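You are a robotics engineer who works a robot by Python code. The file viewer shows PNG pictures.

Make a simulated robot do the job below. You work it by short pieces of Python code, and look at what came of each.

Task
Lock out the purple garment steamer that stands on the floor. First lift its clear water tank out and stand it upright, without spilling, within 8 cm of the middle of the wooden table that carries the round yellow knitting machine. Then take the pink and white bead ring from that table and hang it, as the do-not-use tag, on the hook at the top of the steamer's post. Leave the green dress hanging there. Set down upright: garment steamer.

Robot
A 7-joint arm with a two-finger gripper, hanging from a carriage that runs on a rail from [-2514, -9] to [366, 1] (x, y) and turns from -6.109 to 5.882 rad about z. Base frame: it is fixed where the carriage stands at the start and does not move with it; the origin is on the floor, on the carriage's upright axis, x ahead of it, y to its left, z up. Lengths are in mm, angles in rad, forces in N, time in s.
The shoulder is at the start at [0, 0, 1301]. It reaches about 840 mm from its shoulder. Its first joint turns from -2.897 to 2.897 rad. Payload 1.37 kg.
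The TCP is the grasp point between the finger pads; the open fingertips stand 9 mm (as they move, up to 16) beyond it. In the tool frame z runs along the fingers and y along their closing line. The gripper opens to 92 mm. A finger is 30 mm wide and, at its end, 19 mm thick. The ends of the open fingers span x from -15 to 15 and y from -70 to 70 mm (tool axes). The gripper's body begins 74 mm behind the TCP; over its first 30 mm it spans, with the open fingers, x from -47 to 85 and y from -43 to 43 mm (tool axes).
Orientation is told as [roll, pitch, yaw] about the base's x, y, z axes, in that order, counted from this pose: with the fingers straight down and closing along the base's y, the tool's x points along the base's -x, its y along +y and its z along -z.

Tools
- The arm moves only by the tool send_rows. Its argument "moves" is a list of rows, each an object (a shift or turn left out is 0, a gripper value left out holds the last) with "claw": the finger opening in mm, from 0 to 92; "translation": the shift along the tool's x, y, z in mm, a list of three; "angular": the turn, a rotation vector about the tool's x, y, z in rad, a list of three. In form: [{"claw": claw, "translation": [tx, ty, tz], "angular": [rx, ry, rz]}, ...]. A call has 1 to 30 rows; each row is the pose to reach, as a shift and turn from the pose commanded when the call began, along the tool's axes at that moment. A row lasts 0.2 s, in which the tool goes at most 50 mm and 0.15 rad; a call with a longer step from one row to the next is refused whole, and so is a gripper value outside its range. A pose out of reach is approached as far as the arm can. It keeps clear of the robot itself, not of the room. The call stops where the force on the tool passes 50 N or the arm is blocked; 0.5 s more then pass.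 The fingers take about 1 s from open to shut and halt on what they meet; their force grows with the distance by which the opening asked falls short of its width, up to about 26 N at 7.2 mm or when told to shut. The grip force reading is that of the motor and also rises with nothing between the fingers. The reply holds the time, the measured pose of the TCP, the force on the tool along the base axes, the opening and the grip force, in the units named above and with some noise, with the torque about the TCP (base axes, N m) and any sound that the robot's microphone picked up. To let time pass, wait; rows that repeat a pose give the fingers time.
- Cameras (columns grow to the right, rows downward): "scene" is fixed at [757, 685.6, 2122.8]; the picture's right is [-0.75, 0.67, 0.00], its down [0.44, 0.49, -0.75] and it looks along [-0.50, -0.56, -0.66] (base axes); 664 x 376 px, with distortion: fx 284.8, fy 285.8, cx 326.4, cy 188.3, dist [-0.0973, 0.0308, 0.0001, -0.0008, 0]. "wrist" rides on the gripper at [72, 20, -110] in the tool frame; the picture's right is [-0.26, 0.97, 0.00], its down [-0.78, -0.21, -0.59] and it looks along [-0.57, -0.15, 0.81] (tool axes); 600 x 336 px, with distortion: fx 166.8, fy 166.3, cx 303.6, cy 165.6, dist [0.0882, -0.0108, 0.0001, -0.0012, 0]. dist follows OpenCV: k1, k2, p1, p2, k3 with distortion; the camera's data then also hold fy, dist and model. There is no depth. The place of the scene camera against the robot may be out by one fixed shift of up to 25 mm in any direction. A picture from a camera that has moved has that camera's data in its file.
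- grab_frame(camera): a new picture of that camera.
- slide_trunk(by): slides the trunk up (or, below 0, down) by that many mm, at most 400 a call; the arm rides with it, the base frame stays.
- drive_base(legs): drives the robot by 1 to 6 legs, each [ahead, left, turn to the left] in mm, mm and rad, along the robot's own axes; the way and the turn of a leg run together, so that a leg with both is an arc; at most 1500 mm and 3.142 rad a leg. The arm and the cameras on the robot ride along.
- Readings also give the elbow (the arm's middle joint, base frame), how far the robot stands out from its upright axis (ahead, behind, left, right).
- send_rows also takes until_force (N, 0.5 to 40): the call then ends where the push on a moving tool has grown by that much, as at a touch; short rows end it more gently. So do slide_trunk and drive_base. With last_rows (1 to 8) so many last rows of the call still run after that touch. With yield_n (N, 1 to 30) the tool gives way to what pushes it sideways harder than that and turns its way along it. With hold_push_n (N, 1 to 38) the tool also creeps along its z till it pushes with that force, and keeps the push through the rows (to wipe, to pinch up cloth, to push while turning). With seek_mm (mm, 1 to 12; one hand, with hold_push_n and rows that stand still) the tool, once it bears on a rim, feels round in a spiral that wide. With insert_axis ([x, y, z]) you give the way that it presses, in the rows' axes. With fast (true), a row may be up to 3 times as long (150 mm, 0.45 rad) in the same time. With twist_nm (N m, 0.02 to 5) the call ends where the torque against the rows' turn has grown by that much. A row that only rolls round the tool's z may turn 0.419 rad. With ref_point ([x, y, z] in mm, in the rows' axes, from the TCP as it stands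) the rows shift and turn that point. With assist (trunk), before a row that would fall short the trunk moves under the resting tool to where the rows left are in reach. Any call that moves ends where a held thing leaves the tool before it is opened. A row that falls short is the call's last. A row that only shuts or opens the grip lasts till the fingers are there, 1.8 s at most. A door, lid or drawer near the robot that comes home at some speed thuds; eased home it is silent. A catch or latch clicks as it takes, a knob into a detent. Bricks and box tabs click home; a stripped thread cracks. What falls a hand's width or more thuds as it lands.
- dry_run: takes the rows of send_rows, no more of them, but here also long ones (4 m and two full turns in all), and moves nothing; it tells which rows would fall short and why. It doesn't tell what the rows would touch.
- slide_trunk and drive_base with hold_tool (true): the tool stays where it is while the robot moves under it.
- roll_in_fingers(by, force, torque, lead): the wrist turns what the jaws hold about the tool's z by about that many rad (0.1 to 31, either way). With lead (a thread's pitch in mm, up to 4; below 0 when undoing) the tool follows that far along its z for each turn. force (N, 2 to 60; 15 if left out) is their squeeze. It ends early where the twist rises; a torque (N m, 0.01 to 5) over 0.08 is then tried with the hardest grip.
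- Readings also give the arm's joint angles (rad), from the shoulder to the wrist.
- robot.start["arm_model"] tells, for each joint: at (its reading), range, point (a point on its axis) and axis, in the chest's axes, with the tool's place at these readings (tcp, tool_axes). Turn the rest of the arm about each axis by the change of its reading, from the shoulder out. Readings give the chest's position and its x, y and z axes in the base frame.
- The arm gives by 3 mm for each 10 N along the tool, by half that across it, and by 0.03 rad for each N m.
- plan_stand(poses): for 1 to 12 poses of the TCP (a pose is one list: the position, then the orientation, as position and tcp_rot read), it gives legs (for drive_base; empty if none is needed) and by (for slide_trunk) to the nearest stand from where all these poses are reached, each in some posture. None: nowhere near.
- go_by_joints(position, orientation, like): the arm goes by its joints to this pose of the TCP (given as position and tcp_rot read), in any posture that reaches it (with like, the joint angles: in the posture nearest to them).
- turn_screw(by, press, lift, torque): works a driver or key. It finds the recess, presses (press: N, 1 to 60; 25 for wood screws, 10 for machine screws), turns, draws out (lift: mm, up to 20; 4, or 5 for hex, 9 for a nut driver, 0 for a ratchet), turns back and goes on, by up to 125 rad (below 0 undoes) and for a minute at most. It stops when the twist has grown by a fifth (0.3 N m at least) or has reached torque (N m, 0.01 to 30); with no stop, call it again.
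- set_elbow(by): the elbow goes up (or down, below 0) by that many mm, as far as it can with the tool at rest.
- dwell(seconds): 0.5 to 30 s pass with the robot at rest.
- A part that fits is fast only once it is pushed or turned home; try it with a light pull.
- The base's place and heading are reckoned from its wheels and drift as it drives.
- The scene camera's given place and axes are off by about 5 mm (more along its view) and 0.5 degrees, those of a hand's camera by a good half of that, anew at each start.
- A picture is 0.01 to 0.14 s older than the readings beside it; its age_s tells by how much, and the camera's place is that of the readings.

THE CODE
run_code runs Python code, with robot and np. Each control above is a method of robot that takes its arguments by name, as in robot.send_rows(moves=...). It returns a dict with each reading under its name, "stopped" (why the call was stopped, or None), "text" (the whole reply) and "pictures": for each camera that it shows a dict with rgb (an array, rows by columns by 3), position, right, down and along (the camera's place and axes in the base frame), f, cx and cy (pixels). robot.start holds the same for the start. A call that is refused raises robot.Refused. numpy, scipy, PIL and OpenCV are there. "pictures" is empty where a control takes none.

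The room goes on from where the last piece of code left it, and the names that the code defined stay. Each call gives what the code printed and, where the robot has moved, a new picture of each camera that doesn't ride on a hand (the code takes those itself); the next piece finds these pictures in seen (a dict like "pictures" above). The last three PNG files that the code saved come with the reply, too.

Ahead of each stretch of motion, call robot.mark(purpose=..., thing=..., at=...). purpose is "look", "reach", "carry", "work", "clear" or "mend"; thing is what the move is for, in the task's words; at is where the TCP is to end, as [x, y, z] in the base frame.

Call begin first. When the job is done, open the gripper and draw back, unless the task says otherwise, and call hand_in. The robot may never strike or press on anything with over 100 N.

Request:
begin()

```text
The code runs in /workdir/runs/start0.
time_s: 0.0
position: [116.9, -346.8, 1001.2]
tcp_rot: [0.001, 0.001, 0.0]
contact_force: [-0.3, -0.2, -0.1]
wrist_torque: [-0.01, 0.01, 0.01]
opening: 91.8
gripper_force: 0.1
joint angles: [1.08, -0.496, 1.635, 0.869, 0.0, -2.011, -1.08]
elbow: [38.7, -74.5, 1133.3]
trunk travel left (down, up): [-500.0, 160.0]
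robot x, y, heading: [-0.4, -0.7, 0.004]
stands out: [305.0, 109.0, 147.0, 417.0]
chest position: [0.6, -1.2, 1300.2]
chest axes: [[1.0, 0.0, 0.0], [0.0, 1.0, 0.0], [0.0, 0.0, 1.0]]
at 0 s; pictures: scene
```

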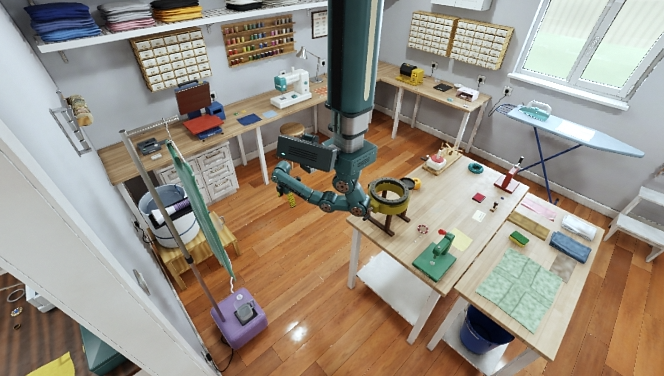

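```python
import numpy as np, cv2, json
from PIL import Image
s=robot.start
for k,v in s.items():
    if k!='pictures': print(k, v)
p=s['pictures']['scene']
print({k:v for k,v in p.items() if k!='rgb'})
im=Image.fromarray(p['rgb'])
im.resize((664*3,376*3),Image.LANCZOS).save('s0.png')
w=robot.grab_frame(camera='wrist')
print(w['text'])
pw=w['pictures']['wrist']
print({k:v for k,v in pw.items() if k!='rgb'})
Image.fromarray(pw['rgb']).resize((1800,1008),Image.LANCZOS).save('w0.png')
```

```text
stopped None
text time_s: 0.0
position: [116.9, -346.8, 1001.2]
tcp_rot: [0.001, 0.001, 0.0]
contact_force: [-0.3, -0.2, -0.1]
wrist_torque: [-0.01, 0.01, 0.01]
opening: 91.8
gripper_force: 0.1
joint angles: [1.08, -0.496, 1.635, 0.869, 0.0, -2.011, -1.08]
elbow: [38.7, -74.5, 1133.3]
trunk travel left (down, up): [-500.0, 160.0]
robot x, y, heading: [-0.4, -0.7, 0.004]
stands out: [305.0, 109.0, 147.0, 417.0]
chest position: [0.6, -1.2, 1300.2]
chest axes: [[1.0, 0.0, 0.0], [0.0, 1.0, 0.0], [0.0, 0.0, 1.0]]
time_s 0.0
position [116.9, -346.8, 1001.2]
tcp_rot [0.001, 0.001, 0.0]
contact_force [-0.3, -0.2, -0.1]
wrist_torque [-0.01, 0.01, 0.01]
opening 91.8
gripper_force 0.1
joint angles [1.08, -0.496, 1.635, 0.869, 0.0, -2.011, -1.08]
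elbow [38.7, -74.5, 1133.3]
trunk travel left (down, up) [-500.0, 160.0]
robot x, y, heading [-0.4, -0.7, 0.004]
stands out [305.0, 109.0, 147.0, 417.0]
chest position [0.6, -1.2, 1300.2]
chest axes [[1.0, 0.0, 0.0], [0.0, 1.0, 0.0], [0.0, 0.0, 1.0]]
arm_model {'at': [1.07966, -0.49602, 1.63625, 0.86987, 0.0, -2.0101, -1.07966], 'range': [[-2.86234, 2.86234], [-1.15192, 2.16421], [-0.45379, 1.65806], [0.03491, 2.56563], [-2.86234, 2.86234], [-2.00713, 2.00713], [-3.00197, 3.00197]], 'point': [[0.0, 0.0, 98.3], [0.0, 0.0, 0.0], [-35.0, 65.4, -137.1], [38.7, -72.4, -170.3], [85.5, -159.9, -162.4], [116.8, -346.5, -78.2], [116.8, -346.5, -148.2]], 'axis': [[0.0, 0.0, -1.0], [-0.8818, -0.4716, 0.0], [-0.8818, -0.4716, 0.0], [-0.8818, -0.4716, 0.0], [0.4269, -0.7981, 0.4253], [-0.8818, -0.4716, 0.0001], [0.0, 0.0, -1.0]], 'slides': [False, False, False, False, False, False, False], 'tcp': [116.8, -346.5, -301.1], 'tool_axes': [[-1.0, 0.0, 0.0], [0.0, 1.0, 0.0], [0.0, 0.0, -1.0]]}
{'position': array([ 757. ,  685.6, 2122.8]), 'right': array([-0.7451,  0.6669,  0.    ]), 'down': array([ 0.4399,  0.4915, -0.7516]), 'along': array([-0.5013, -0.56  , -0.6596]), 'f': 284.8, 'cx': 326.4, 'cy': 188.3, 'fy': 285.8, 'dist': array([-0.0973,  0.0308,  0.0001, -0.0008,  0.    ]), 'model': 'radial', 'age_s': 0.118}
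taken
{'position': array([  44.5, -327.8, 1110.3]), 'right': array([ 0.2612,  0.9653, -0.0018]), 'down': array([ 0.7802, -0.21  ,  0.5893]), 'along': array([ 0.5685, -0.1553, -0.8079]), 'f': 166.8, 'cx': 303.6, 'cy': 165.6, 'fy': 166.3, 'dist': array([ 0.0882, -0.0108,  0.0001, -0.0012,  0.    ]), 'model': 'radial', 'age_s': 0.107}
at 0 s; pictures: s0.png, w0.png
```

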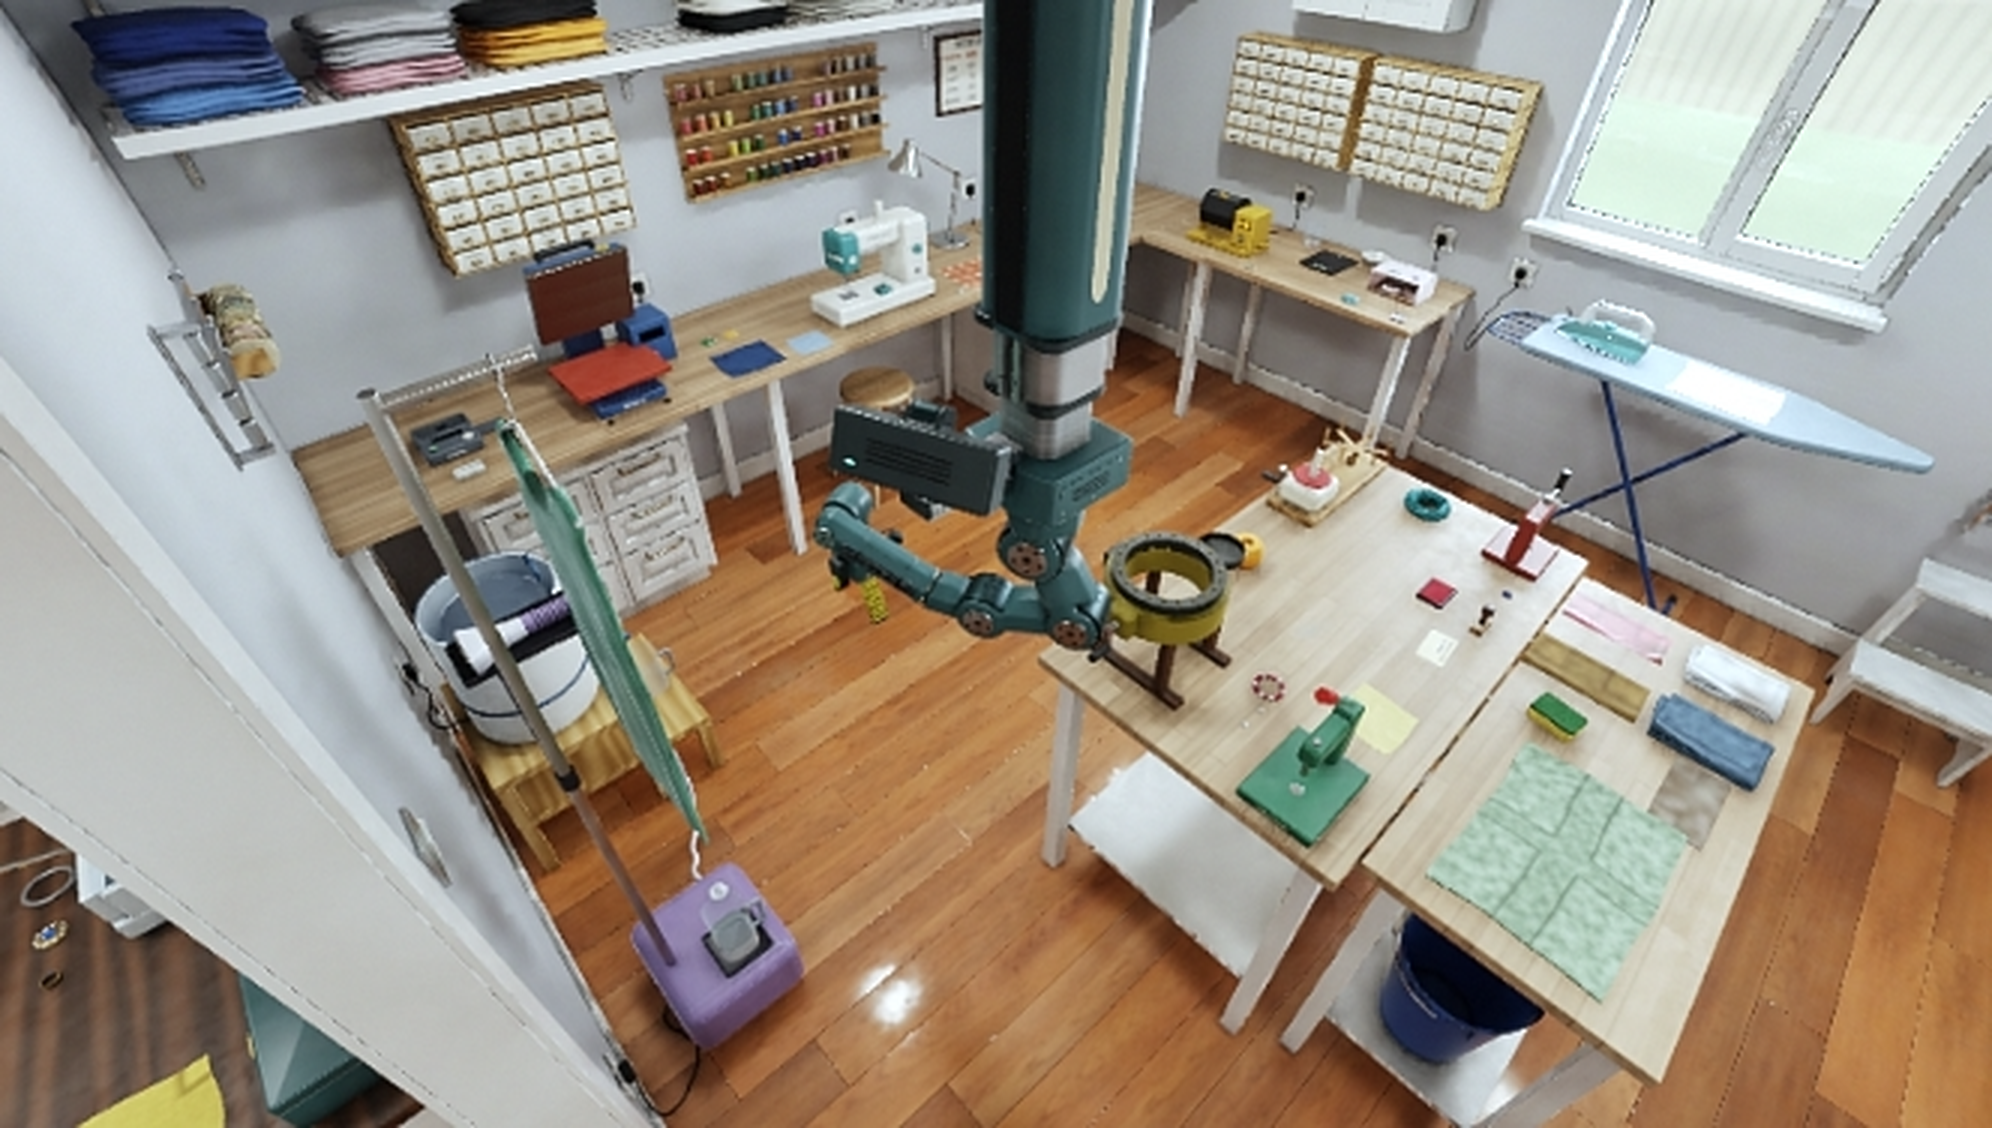

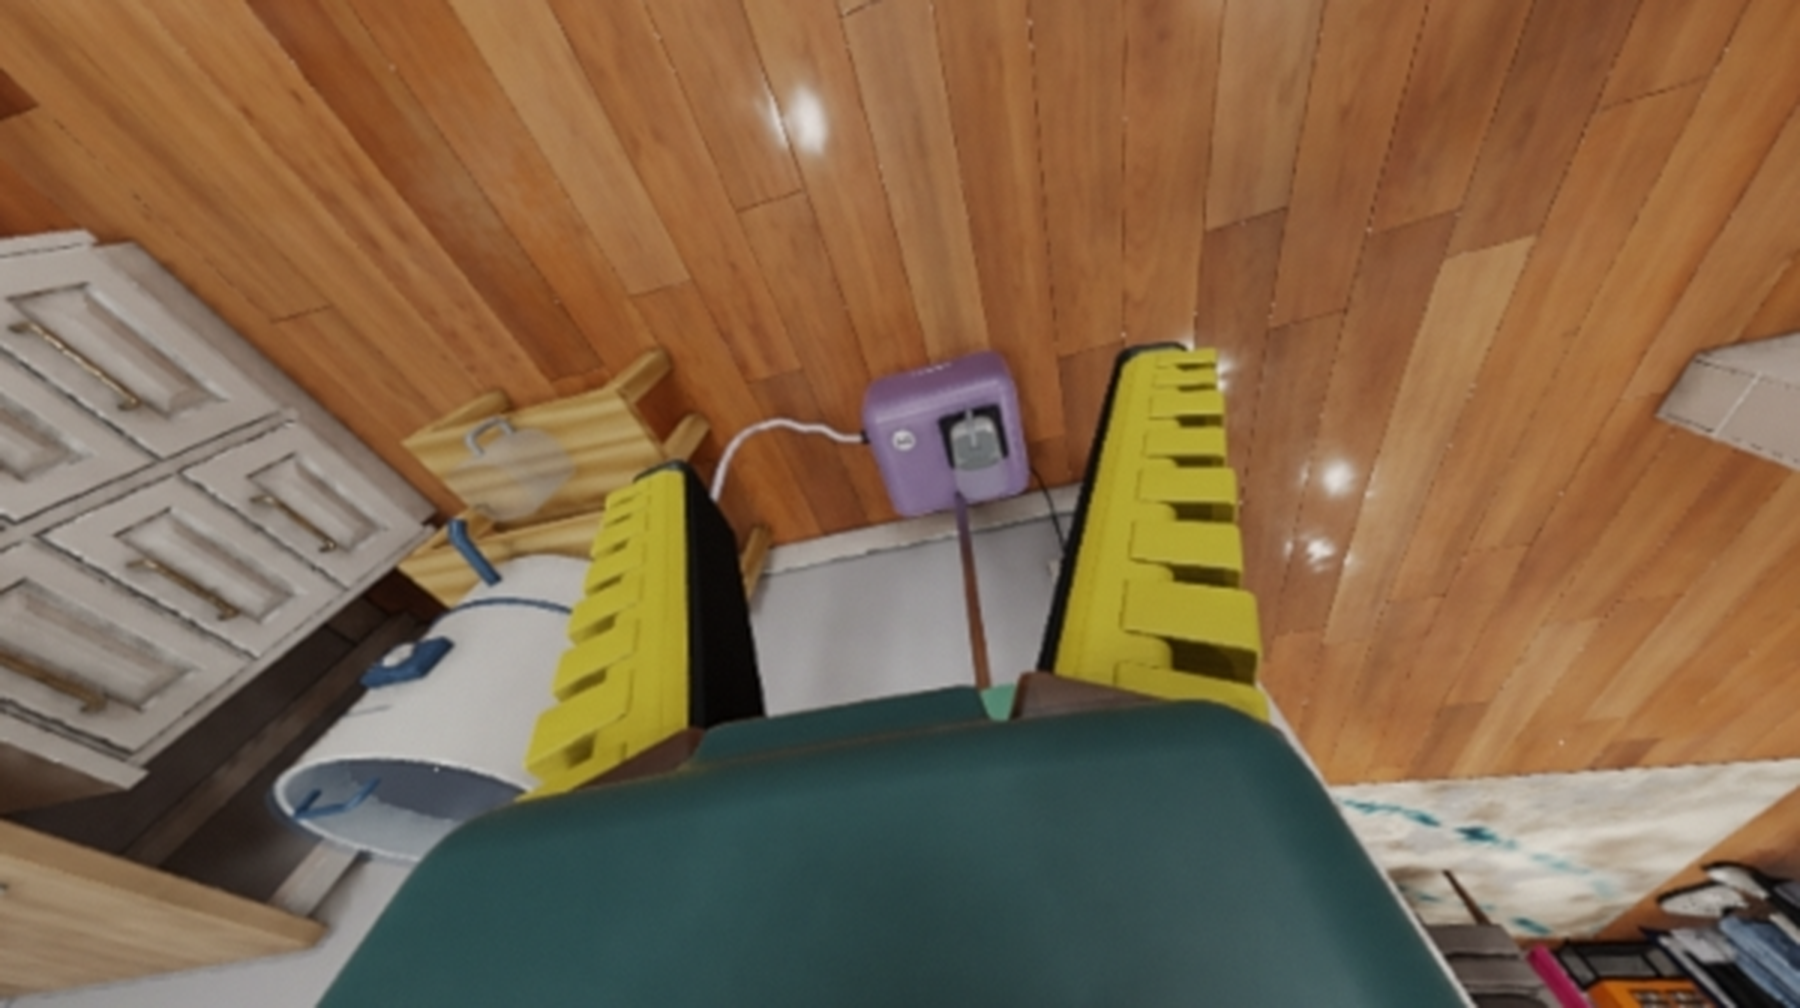

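```python
from scipy.spatial.transform import Rotation as Rot
from PIL import ImageDraw
def K(p): return np.array([[p['f'],0,p['cx']],[0,p.get('fy',p['f']),p['cy']],[0,0,1.]])
def RC(p):
    R=np.array([p['right'],p['down'],p['along']],float)
    U,_,Vt=np.linalg.svd(R); return U@Vt
def ray(p,u,v):
    x=cv2.undistortPointsIter(np.array([[[u,v]]],float),K(p),np.array(p['dist'],float),None,None,(cv2.TERM_CRITERIA_COUNT|cv2.TERM_CRITERIA_EPS,100,1e-9))[0,0]
    d=RC(p).T@np.array([x[0],x[1],1.]); return np.array(p['position'],float),d/np.linalg.norm(d)
def onz(p,u,v,z):
    o,d=ray(p,u,v); return o+d*(z-o[2])/d[2]
def proj(p,P):
    P=np.atleast_2d(np.array(P,float)); X=(P-np.array(p['position']))@RC(p).T
    uv,_=cv2.projectPoints(X,np.zeros(3),np.zeros(3),K(p),np.array(p['dist'],float)); return uv[:,0,:]
def tri(obs):
    A=np.zeros((3,3));b=np.zeros(3);rs=[]
    for p,u,v in obs:
        o,d=ray(p,u,v);M=np.eye(3)-np.outer(d,d);A+=M;b+=M@o;rs.append((o,M))
    X=np.linalg.solve(A,b); return X,[round(float(np.linalg.norm(M@(X-o))),1) for o,M in rs]
def avg(cam,n=6):
    ps=[robot.grab_frame(camera=cam)['pictures'][cam] for _ in range(n)]
    p=dict(ps[-1]); p['rgb']=np.mean([q['rgb'].astype(float) for q in ps],0).round().astype(np.uint8)
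    for k in ('position','right','down','along'): p[k]=np.mean([q[k] for q in ps],0)
    return p
def crop(p,x0,y0,x1,y1,s,name,step=10,pts=None,grid=True):
    im=Image.fromarray(p['rgb'][y0:y1,x0:x1]).resize(((x1-x0)*s,(y1-y0)*s),Image.BICUBIC)
    d=ImageDraw.Draw(im)
    if grid:
        for x in range((x0//step+1)*step,x1,step):
            X=(x-x0+.5)*s; d.line([X,0,X,8],fill=(255,0,0)); d.text((X-8,9),str(x),fill=(255,0,0))
            for y in range((y0//step+1)*step,y1,step):
                Y=(y-y0+.5)*s; d.ellipse([X-1,Y-1,X+1,Y+1],fill=(255,0,0))
        for y in range((y0//step+1)*step,y1,step):
            Y=(y-y0+.5)*s; d.line([0,Y,8,Y],fill=(255,0,0)); d.text((9,Y-5),str(y),fill=(255,0,0))
    if pts is not None:
        for u,v in pts:
            X=(u-x0+.5)*s;Y=(v-y0+.5)*s; d.ellipse([X-3,Y-3,X+3,Y+3],outline=(0,255,255))
    im.save(name)
np.set_printoptions(precision=3,suppress=True)
S0=avg('scene',8);W0=avg('wrist',8)
crop(S0,200,270,280,360,12,'a.png')
crop(W0,275,105,355,185,12,'b.png')
crop(S0,105,100,205,180,12,'c.png')
```

```text
at 0 s; pictures: a.png, b.png, c.png
```

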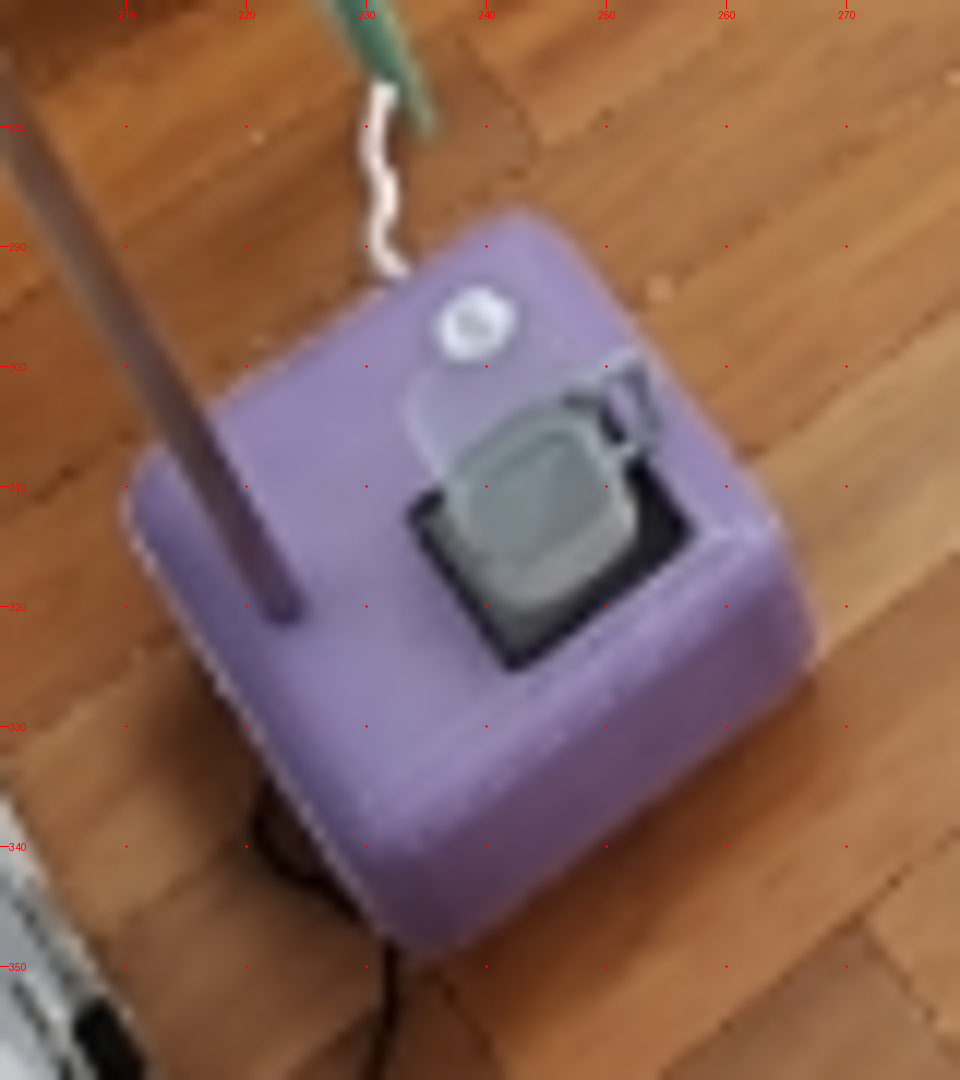

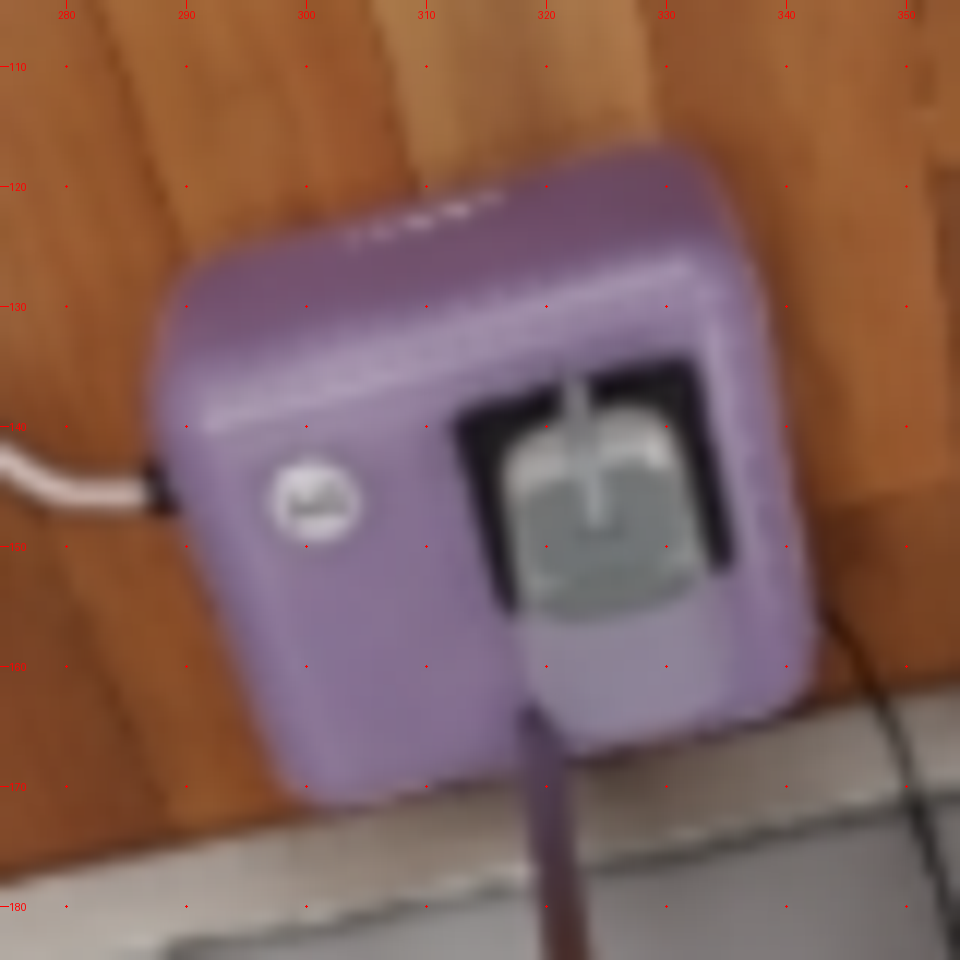

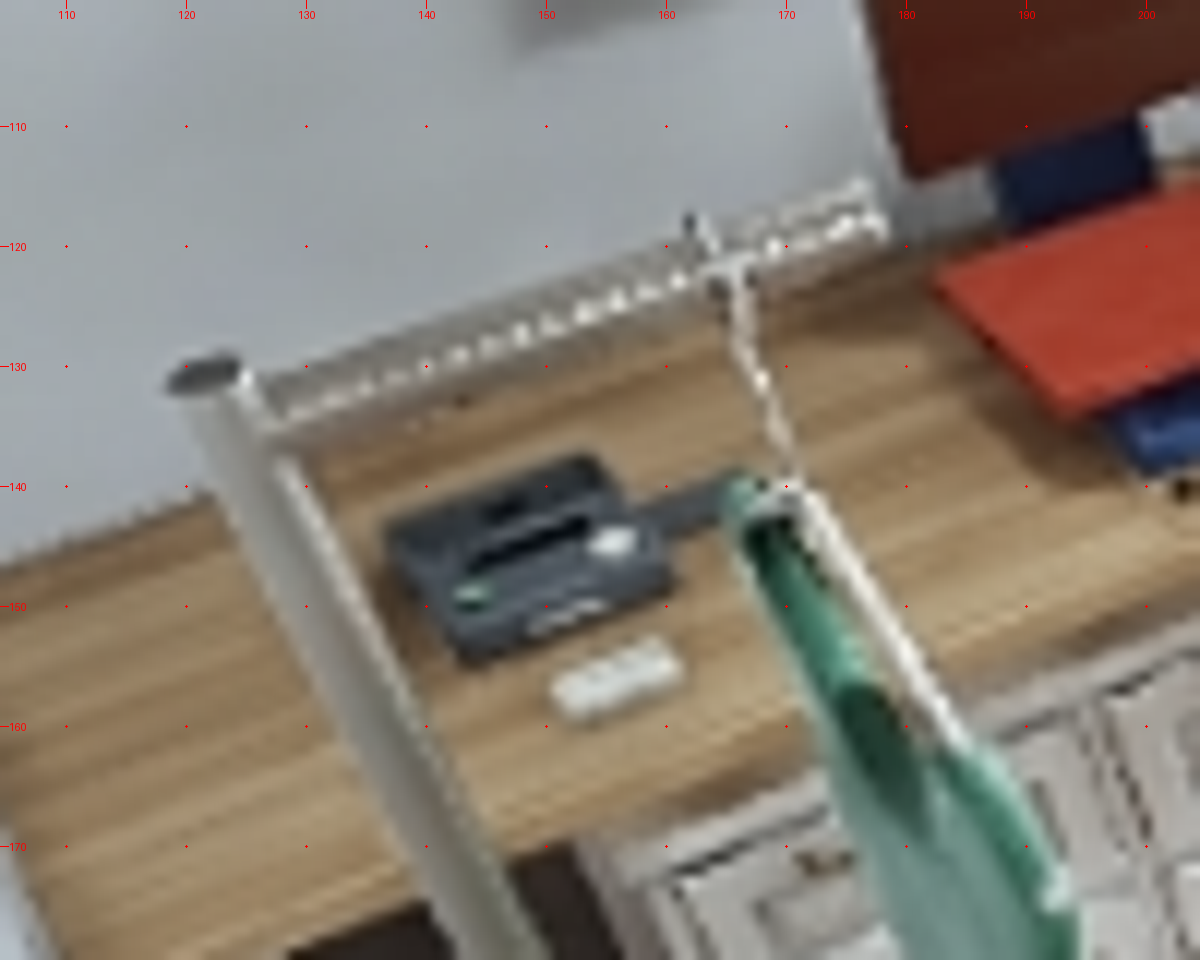

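```python
for n,a,b in [('knob',(239,296.4),(300.8,146.2)),('postbase',(222.8,320.3),(319.3,164)),('sock -x+y',(257.2,313.6),(332.2,134.5)),('sock +x+y',(242.2,325.5),(335.5,151.8)),('sock +x-y',(233.5,312.2),(316.7,155.6)),('handle top',(252.5,299),(324,147.5)),('handle bottom',(254,306),(322,136)),('hose',(233,292.5),(287,145.5))]:
    print(n,tri([(S0,*a),(W0,*b)]))
crop(S0,335,130,545,310,6,'a.png')
crop(S0,395,205,455,260,16,'b.png')
crop(S0,110,110,290,360,5,'c.png')
```

```text
knob (array([ 553.292, -490.756,  179.076]), [8.2, 8.2])
postbase (array([ 728.426, -408.118,  171.582]), [10.5, 10.5])
sock -x+y (array([ 521.045, -285.796,  189.981]), [9.5, 9.5])
sock +x+y (array([ 645.546, -283.274,  188.842]), [7.0, 7.0])
sock +x-y (array([ 644.47 , -406.901,  185.679]), [7.3, 7.3])
handle top (array([ 512.017, -339.707,  317.058]), [1.9, 1.9])
handle bottom (array([ 510.082, -345.733,  196.77 ]), [8.2, 8.2])
hose (array([ 564.64 , -594.469,  103.841]), [9.3, 9.3])
at 0 s; pictures: a.png, b.png, c.png
```

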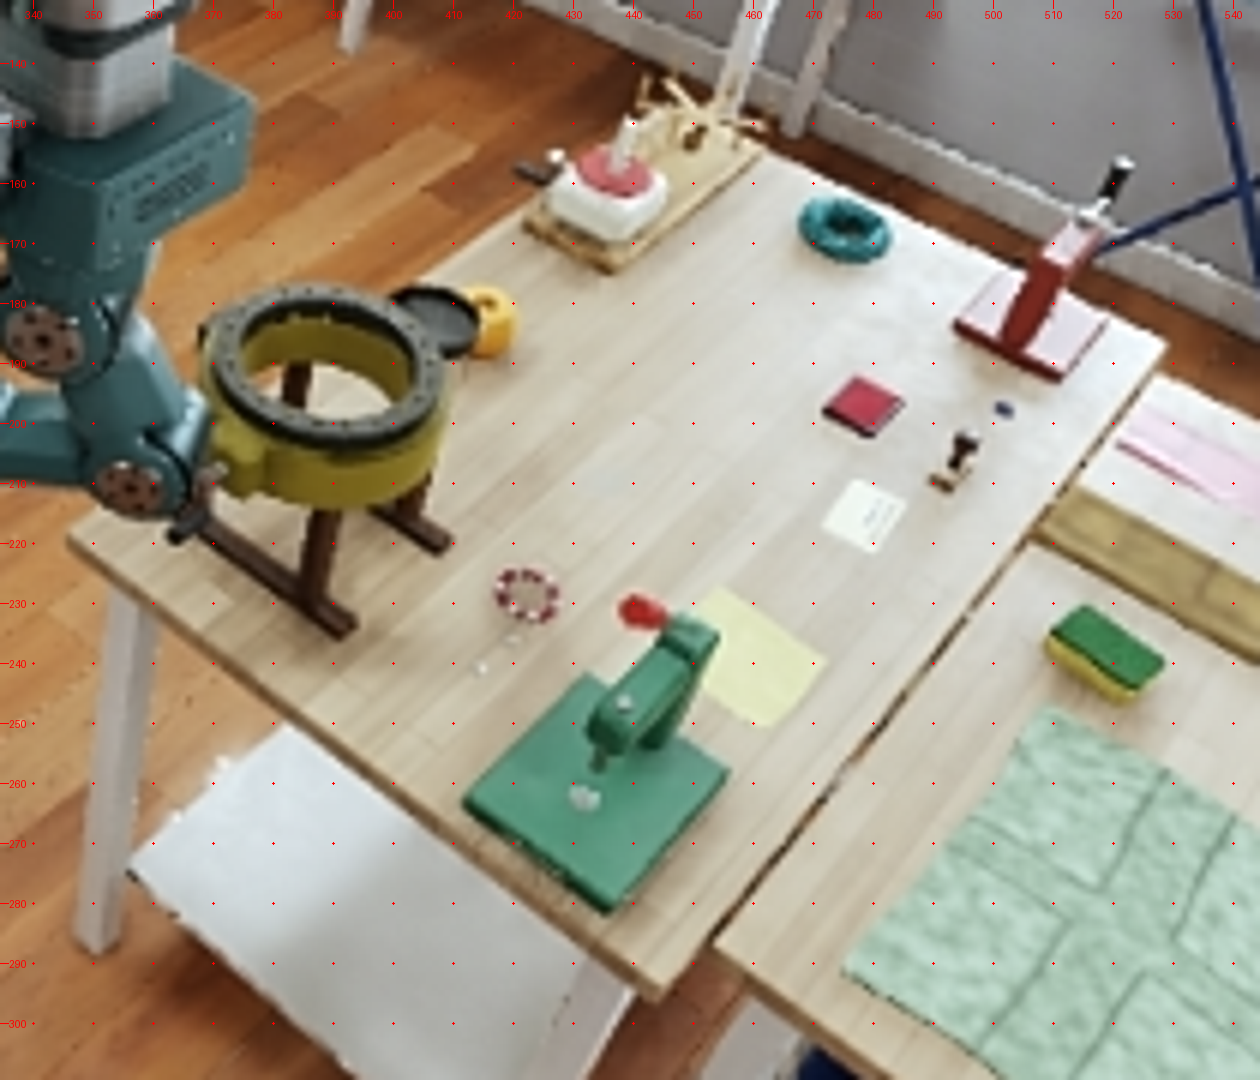

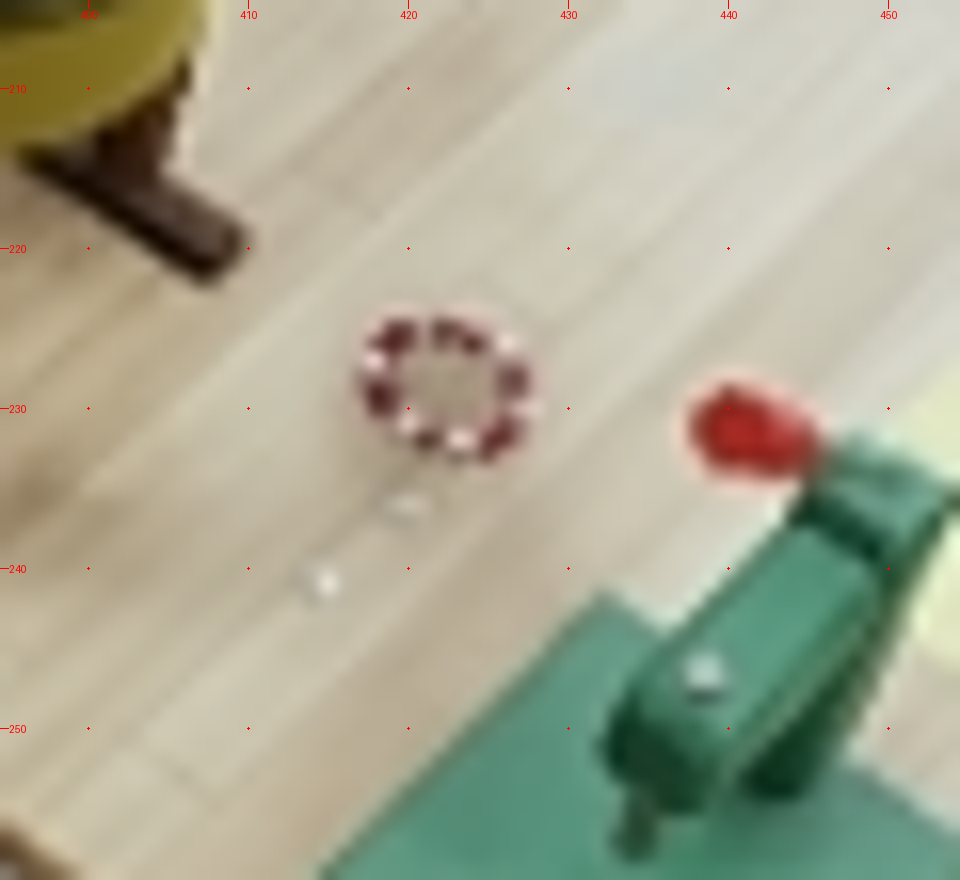

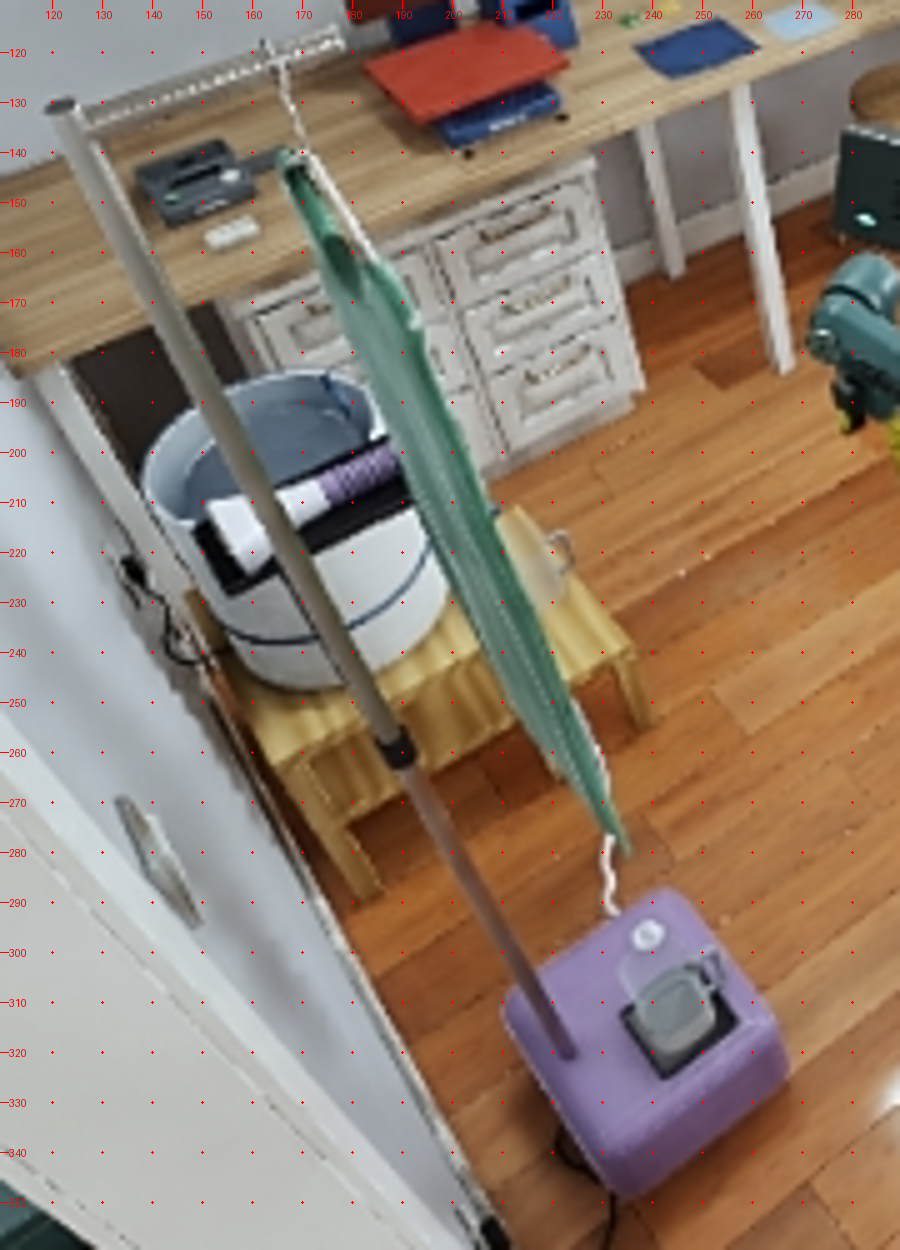

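```python
def onplane(p,u,v,P0,n):
    o,d=ray(p,u,v); n=np.array(n,float); return o+d*((np.array(P0)-o)@n)/(d@n)
def nearvert(p,u,v,x,y):
    o,d=ray(p,u,v); t=((np.array([x,y])-o[:2])@d[:2])/(d[:2]@d[:2]); return o+d*t
pb=onz(S0,222.8,320.3,180);print('postbase',pb)
print('post top',nearvert(S0,121.5,130.5,pb[0],pb[1]), 'collar',nearvert(S0,189,259,pb[0],pb[1]))
for n,uv in [('post top',(121.5,130.5)),('bar root',(126,133.7)),('bar tip',(177.5,117)),('hanger hook',(164.5,121.5)),('hanger neck',(170.5,140))]:
    print(n,onplane(S0,*uv,pb,[0,1,0]))
hx=onplane(S0,164.5,121.5,pb,[0,1,0])[0]
for n,uv in [('dress',(166,140)),('dress',(193,174)),('dress bot',(235,280)),('dress bot2',(218,258))]:
    print(n,onplane(S0,*uv,[hx,0,0],[1,0,0]))
print('leg',onz(S0,350.5,287,0),onz(S0,411,341,0),onz(S0,431,347,0))
for z in (700,750,800,850,900):
    c=[onz(S0,*uv,z) for uv in [(345.7,219.3),(444,294),(529,187)]]
    print(z,c,(c[0]+c[2])/2,np.linalg.norm(c[0]-c[1]),np.linalg.norm(c[2]-c[1]),onz(S0,422.3,228.7,z+5))
print(robot.dry_run.__doc__)
print([m for m in dir(robot) if not m.startswith('_')])
```

```text
postbase [ 733.763 -413.763  180.   ]
post top [ 726.356 -413.557 1651.988] collar [ 727.534 -413.596  901.404]
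post top [ 726.35  -413.763 1651.9  ]
bar root [ 718.14  -413.763 1635.796]
bar tip [ 533.004 -413.763 1632.573]
hanger hook [ 582.771 -413.763 1632.245]
hanger neck [ 587.036 -413.763 1553.752]
dress [ 582.771 -553.328 1488.921]
dress [ 582.771 -253.173 1477.531]
dress bot [ 582.771 -259.025  737.424]
dress bot2 [ 582.771 -490.877  693.043]
leg [-189.851  -76.202    0.   ] [-204.966  522.423    0.   ] [-275.357  646.375    0.   ]
700 [array([-210.533, -199.906,  700.   ]), array([-221.977,  551.71 ,  700.   ]), array([-1540.539,   544.903,   700.   ])] [-875.536  172.499  700.   ] 751.7025098245977 1318.5800489104613 [-522.879  201.557  705.   ]
750 [array([-176.532, -168.787,  750.   ]), array([-187.574,  556.415,  750.   ]), array([-1459.799,   549.848,   750.   ])] [-818.166  190.53   750.   ] 725.2862000894065 1272.2425436774533 [-477.743  218.628  755.   ]
800 [array([-142.531, -137.669,  800.   ]), array([-153.171,  561.12 ,  800.   ]), array([-1379.059,   554.792,   800.   ])] [-760.795  208.562  800.   ] 698.8698903542155 1225.905038444446 [-432.607  235.698  805.   ]
850 [array([-108.53, -106.55,  850.  ]), array([-118.767,  565.825,  850.   ]), array([-1298.319,   559.736,   850.   ])] [-703.424  226.593  850.   ] 672.4535806190245 1179.5675332114386 [-387.471  252.768  855.   ]
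900 [array([-74.529, -75.432, 900.   ]), array([-84.364, 570.53 , 900.   ]), array([-1217.579,   564.681,   900.   ])] [-646.054  244.624  900.   ] 646.0372708838332 1133.230027978431 [-342.335  269.838  905.   ]
None
['Refused', 'start']
at 0 s; pictures: none, as the robot has not moved
```

```python
from scipy.optimize import least_squares
am=robot.start['arm_model']
q0=np.array(am['at']);PT=np.array(am['point']);AX=np.array(am['axis']);AX/=np.linalg.norm(AX,axis=1)[:,None];RG=np.array(am['range'])
T0=np.array(am['tcp']);R0=np.array(am['tool_axes']).T
def fk(q):
    R=np.eye(3);t=np.zeros(3);pts=[]
    for i in range(7):
        pts.append(R@PT[i]+t)
        Ri=Rot.from_rotvec(AX[i]*(q[i]-q0[i])).as_matrix()
        t=R@(PT[i]-Ri@PT[i])+t;R=R@Ri
    return R@T0+t,R@R0,np.array(pts)
def Rz(a): return Rot.from_rotvec([0,0,a]).as_matrix()
def ik(P,R,sh,head=0,qs=None,w=0.02):
    qs=q0 if qs is None else np.array(qs)
    qs=np.clip(qs,RG[:,0]+1e-3,RG[:,1]-1e-3)
    Pc=Rz(-head)@(np.array(P)-np.array(sh));Rc=Rz(-head)@R
    def f(q):
        p,r,_=fk(q);return np.r_[(p-Pc),200*Rot.from_matrix(r@Rc.T).as_rotvec(),w*(q-qs)*10]
    r=least_squares(f,qs,bounds=(RG[:,0],RG[:,1]))
    return r.x,np.linalg.norm(r.fun[:6]),fk(r.x)[2]@Rz(head).T+np.array(sh)
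RD=np.diag([-1.,1,-1])
def rpy2R(r): return Rot.from_euler('xyz',r).as_matrix()@RD
def R2rpy(R): return Rot.from_matrix(R@RD.T).as_euler('xyz')
def toolR(yaw,tilt,roll=0):
    # tilt: from straight down toward heading yaw; roll 0: camera under the hand, pi: above
    return Rz(yaw)@Rot.from_rotvec([0,-tilt,0]).as_matrix()@RD@Rz(roll)
for roll in (0,np.pi):
  for tilt in (45,55,65,75):
    for cx in (0,100,200,300):
        q,e,pts=ik([515,-343,280],toolR(0,np.radians(tilt),roll),[cx,0,801],qs=[1,0,1,.8,0,-1,-1 if roll==0 else 2])
        print(round(roll),tilt,cx,q,round(e,1),pts[2].round(),pts[3].round())
```

```text
0 45 0 [ 0.674  0.745  0.048  0.452  0.73  -0.723 -1.104] 0.0 [ 83. -66. 686.] [ 189. -151.  602.]
0 45 100 [ 0.819  0.113  0.655  0.636  0.696 -0.936 -1.107] 0.0 [112. -13. 646.] [ 203. -110.  558.]
0 45 200 [ 1.022 -0.186  0.838  0.807  0.739 -1.11  -1.243] 0.0 [185.  25. 648.] [249. -80. 545.]
0 45 300 [ 1.281 -0.339  0.914  0.901  0.78  -1.3   -1.431] 0.0 [285.  50. 654.] [318. -60. 542.]
0 55 0 [ 0.737  0.751 -0.044  0.508  1.037 -0.694 -1.395] 0.0 [ 79. -71. 687.] [ 173. -157.  591.]
0 55 100 [ 0.89   0.117  0.565  0.692  0.943 -0.904 -1.322] 0.0 [111. -14. 646.] [ 190. -112.  547.]
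0 55 200 [ 1.109 -0.156  0.744  0.827  0.963 -1.104 -1.43 ] 0.0 [189.  22. 647.] [241. -82. 537.]
0 55 300 [ 1.378 -0.279  0.823  0.875  0.976 -1.327 -1.586] 0.0 [292.  42. 651.] [313. -67. 536.]
0 65 0 [ 0.799  0.832 -0.221  0.526  1.378 -0.702 -1.733] 7.1 [ 80. -83. 696.] [ 163. -167.  588.]
0 65 100 [ 0.964  0.188  0.414  0.703  1.22  -0.915 -1.577] 0.0 [117. -24. 648.] [ 183. -120.  539.]
0 65 200 [ 1.191 -0.078  0.617  0.801  1.193 -1.133 -1.632] 0.0 [195.  11. 646.] [236. -91. 530.]
0 65 300 [ 1.463 -0.181  0.706  0.81   1.164 -1.376 -1.743] 0.0 [297.  28. 648.] [309. -80. 530.]
0 75 0 [ 0.839  0.781 -0.221  0.54   1.617 -0.745 -1.947] 21.2 [ 73. -82. 690.] [ 149. -165.  577.]
0 75 100 [ 1.035  0.372  0.164  0.632  1.517 -0.983 -1.885] 0.0 [129. -49. 656.] [ 185. -143.  540.]
0 75 200 [ 1.262  0.061  0.442  0.721  1.416 -1.198 -1.847] 0.0 [203.  -9. 645.] [ 235. -110.  526.]
0 75 300 [ 1.531 -0.032  0.54   0.71   1.337 -1.445 -1.903] 0.0 [300.   5. 645.] [ 304. -102.  526.]
3 45 0 [ 0.674  0.745  0.053  0.445  0.731 -0.722  2.035] 0.0 [ 83. -66. 686.] [ 189. -151.  603.]
3 45 100 [ 0.819  0.111  0.668  0.621  0.698 -0.933  2.03 ] 0.0 [112. -13. 646.] [ 204. -111.  560.]
3 45 200 [ 1.022 -0.19   0.853  0.791  0.741 -1.106  1.895] 0.0 [185.  25. 648.] [249. -80. 547.]
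3 45 300 [ 1.281 -0.343  0.93   0.885  0.781 -1.296  1.707] 0.0 [285.  50. 654.] [318. -60. 544.]
3 55 0 [ 0.737  0.75  -0.041  0.502  1.038 -0.693  1.745] 0.0 [ 79. -71. 687.] [ 174. -158.  592.]
3 55 100 [ 0.89   0.114  0.579  0.676  0.946 -0.902  1.815] 0.0 [111. -14. 646.] [ 191. -112.  549.]
3 55 200 [ 1.109 -0.16   0.76   0.809  0.965 -1.101  1.707] 0.0 [189.  22. 647.] [241. -83. 538.]
3 55 300 [ 1.378 -0.284  0.84   0.857  0.978 -1.324  1.55 ] 0.0 [292.  43. 651.] [313. -67. 538.]
3 65 0 [ 0.799  0.832 -0.221  0.526  1.378 -0.702  1.408] 7.1 [ 80. -83. 696.] [ 163. -167.  588.]
3 65 100 [ 0.964  0.185  0.427  0.689  1.223 -0.914  1.559] 0.0 [116. -24. 648.] [ 184. -121.  540.]
3 65 200 [ 1.191 -0.082  0.632  0.784  1.195 -1.131  1.505] 0.0 [195.  12. 646.] [237. -92. 531.]
3 65 300 [ 1.464 -0.185  0.722  0.792  1.165 -1.374  1.394] 0.0 [297.  28. 648.] [309. -81. 532.]
3 75 0 [ 0.839  0.781 -0.221  0.54   1.617 -0.745  1.195] 21.2 [ 73. -82. 690.] [ 149. -165.  577.]
3 75 100 [ 1.036  0.37   0.172  0.622  1.519 -0.983  1.253] 0.0 [129. -49. 656.] [ 185. -144.  540.]
3 75 200 [ 1.262  0.058  0.456  0.706  1.418 -1.198  1.29 ] 0.0 [203.  -9. 645.] [ 235. -111.  527.]
3 75 300 [ 1.531 -0.034  0.555  0.693  1.338 -1.444  1.234] 0.0 [300.   5. 645.] [ 304. -103.  527.]
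at 0 s; pictures: none, as the robot has not moved
```

```python
ST={}
def upd(r,show=True):
    ST['r']=r;ST['P']=np.array(r['position'],float);ST['R']=rpy2R(r['tcp_rot'])
    if show: print(r['text'])
    return r
from scipy.spatial.transform import Slerp
from scipy.interpolate import PchipInterpolator
def path(wps,v=40,w=0.11,P0=None,R0_=None,nmin=2,ease=True):
    """wps: list of (P,R); smooth path through them, returns list of (P,R)"""
    P0=ST['P'] if P0 is None else P0;R0_=ST['R'] if R0_ is None else R0_
    Ps=np.array([P0]+[np.array(a,float) for a,b in wps]);Rs=Rot.from_matrix([R0_]+[b for a,b in wps])
    d=[max(np.linalg.norm(Ps[i+1]-Ps[i])/v,(Rs[i].inv()*Rs[i+1]).magnitude()/w,1e-3) for i in range(len(Ps)-1)]
    s=np.r_[0,np.cumsum(d)];fp=PchipInterpolator(s,Ps) if len(s)>2 else (lambda t:Ps[0]+(Ps[1]-Ps[0])*t/s[-1]);fr=Slerp(s,Rs)
    n=max(nmin,int(np.ceil(s[-1]+(1.5 if ease else 0))))
    sp=np.ones(n)
    if ease and n>=5: sp[0]=sp[-1]=.4;sp[1]=sp[-2]=.8
    t=np.clip(np.cumsum(sp)/sp.sum()*s[-1],0,s[-1])
    return [(np.array(fp(x)),fr(x).as_matrix()) for x in t]
def rows(poses,claw=None,P0=None,R0_=None):
    P0=ST['P'] if P0 is None else P0;R0_=ST['R'] if R0_ is None else R0_
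    out=[]
    for i,(P,R) in enumerate(poses):
        m={'translation':[float(x) for x in R0_.T@(P-P0)],'angular':[float(x) for x in Rot.from_matrix(R0_.T@R).as_rotvec()]}
        if claw is not None: m['claw']=float(claw[i] if hasattr(claw,'__len__') else claw)
        out.append(m)
    return out
def big(p,name,s=3): Image.fromarray(p['rgb']).resize((p['rgb'].shape[1]*s,p['rgb'].shape[0]*s),Image.LANCZOS).save(name)
robot.mark(purpose='reach',thing='clear water tank',at=[515,-343,285])
upd(robot.drive_base(legs=[[200,0,0]]))
W1=avg('wrist',4)
upd(robot.slide_trunk(by=-400),False)
upd(robot.slide_trunk(by=-85))
W2=avg('wrist',6)
big(W1,'a.png');big(W2,'b.png')
```

```text
time_s: 1.7
position: [314.3, -344.5, 1000.7]
tcp_rot: [0.001, 0.001, 0.001]
contact_force: [-0.2, 0.7, -0.3]
wrist_torque: [-0.01, 0.0, -0.02]
opening: 91.8
gripper_force: 0.0
joint angles: [1.079, -0.496, 1.635, 0.869, 0.0, -2.011, -1.08]
elbow: [237.2, -70.1, 1129.2]
trunk travel left (down, up): [-500.0, 160.0]
robot x, y, heading: [196.3, 2.1, -0.003]
stands out: [305.0, 109.0, 147.0, 417.0]
chest position: [198.1, 0.7, 1301.9]
chest axes: [[1.0, 0.0017, 0.0], [-0.0017, 1.0, 0.0], [0.0, 0.0, 1.0]]
time_s: 9.6
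position: [315.5, -345.0, 516.9]
tcp_rot: [-0.001, 0.001, 0.001]
contact_force: [-0.1, -0.7, 0.8]
wrist_torque: [0.0, 0.0, -0.03]
opening: 91.8
gripper_force: 0.0
joint angles: [1.08, -0.487, 1.593, 0.906, 0.0, -2.011, -1.08]
elbow: [236.5, -69.3, 644.6]
trunk travel left (down, up): [-19.0, 641.0]
robot x, y, heading: [198.4, 2.3, -0.001]
stands out: [305.0, 108.0, 145.0, 418.0]
chest position: [197.5, 0.1, 822.4]
chest axes: [[1.0, 0.0017, 0.0], [-0.0017, 1.0, 0.0], [0.0, 0.0, 1.0]]
at 10 s; pictures: scene, a.png, b.png
```

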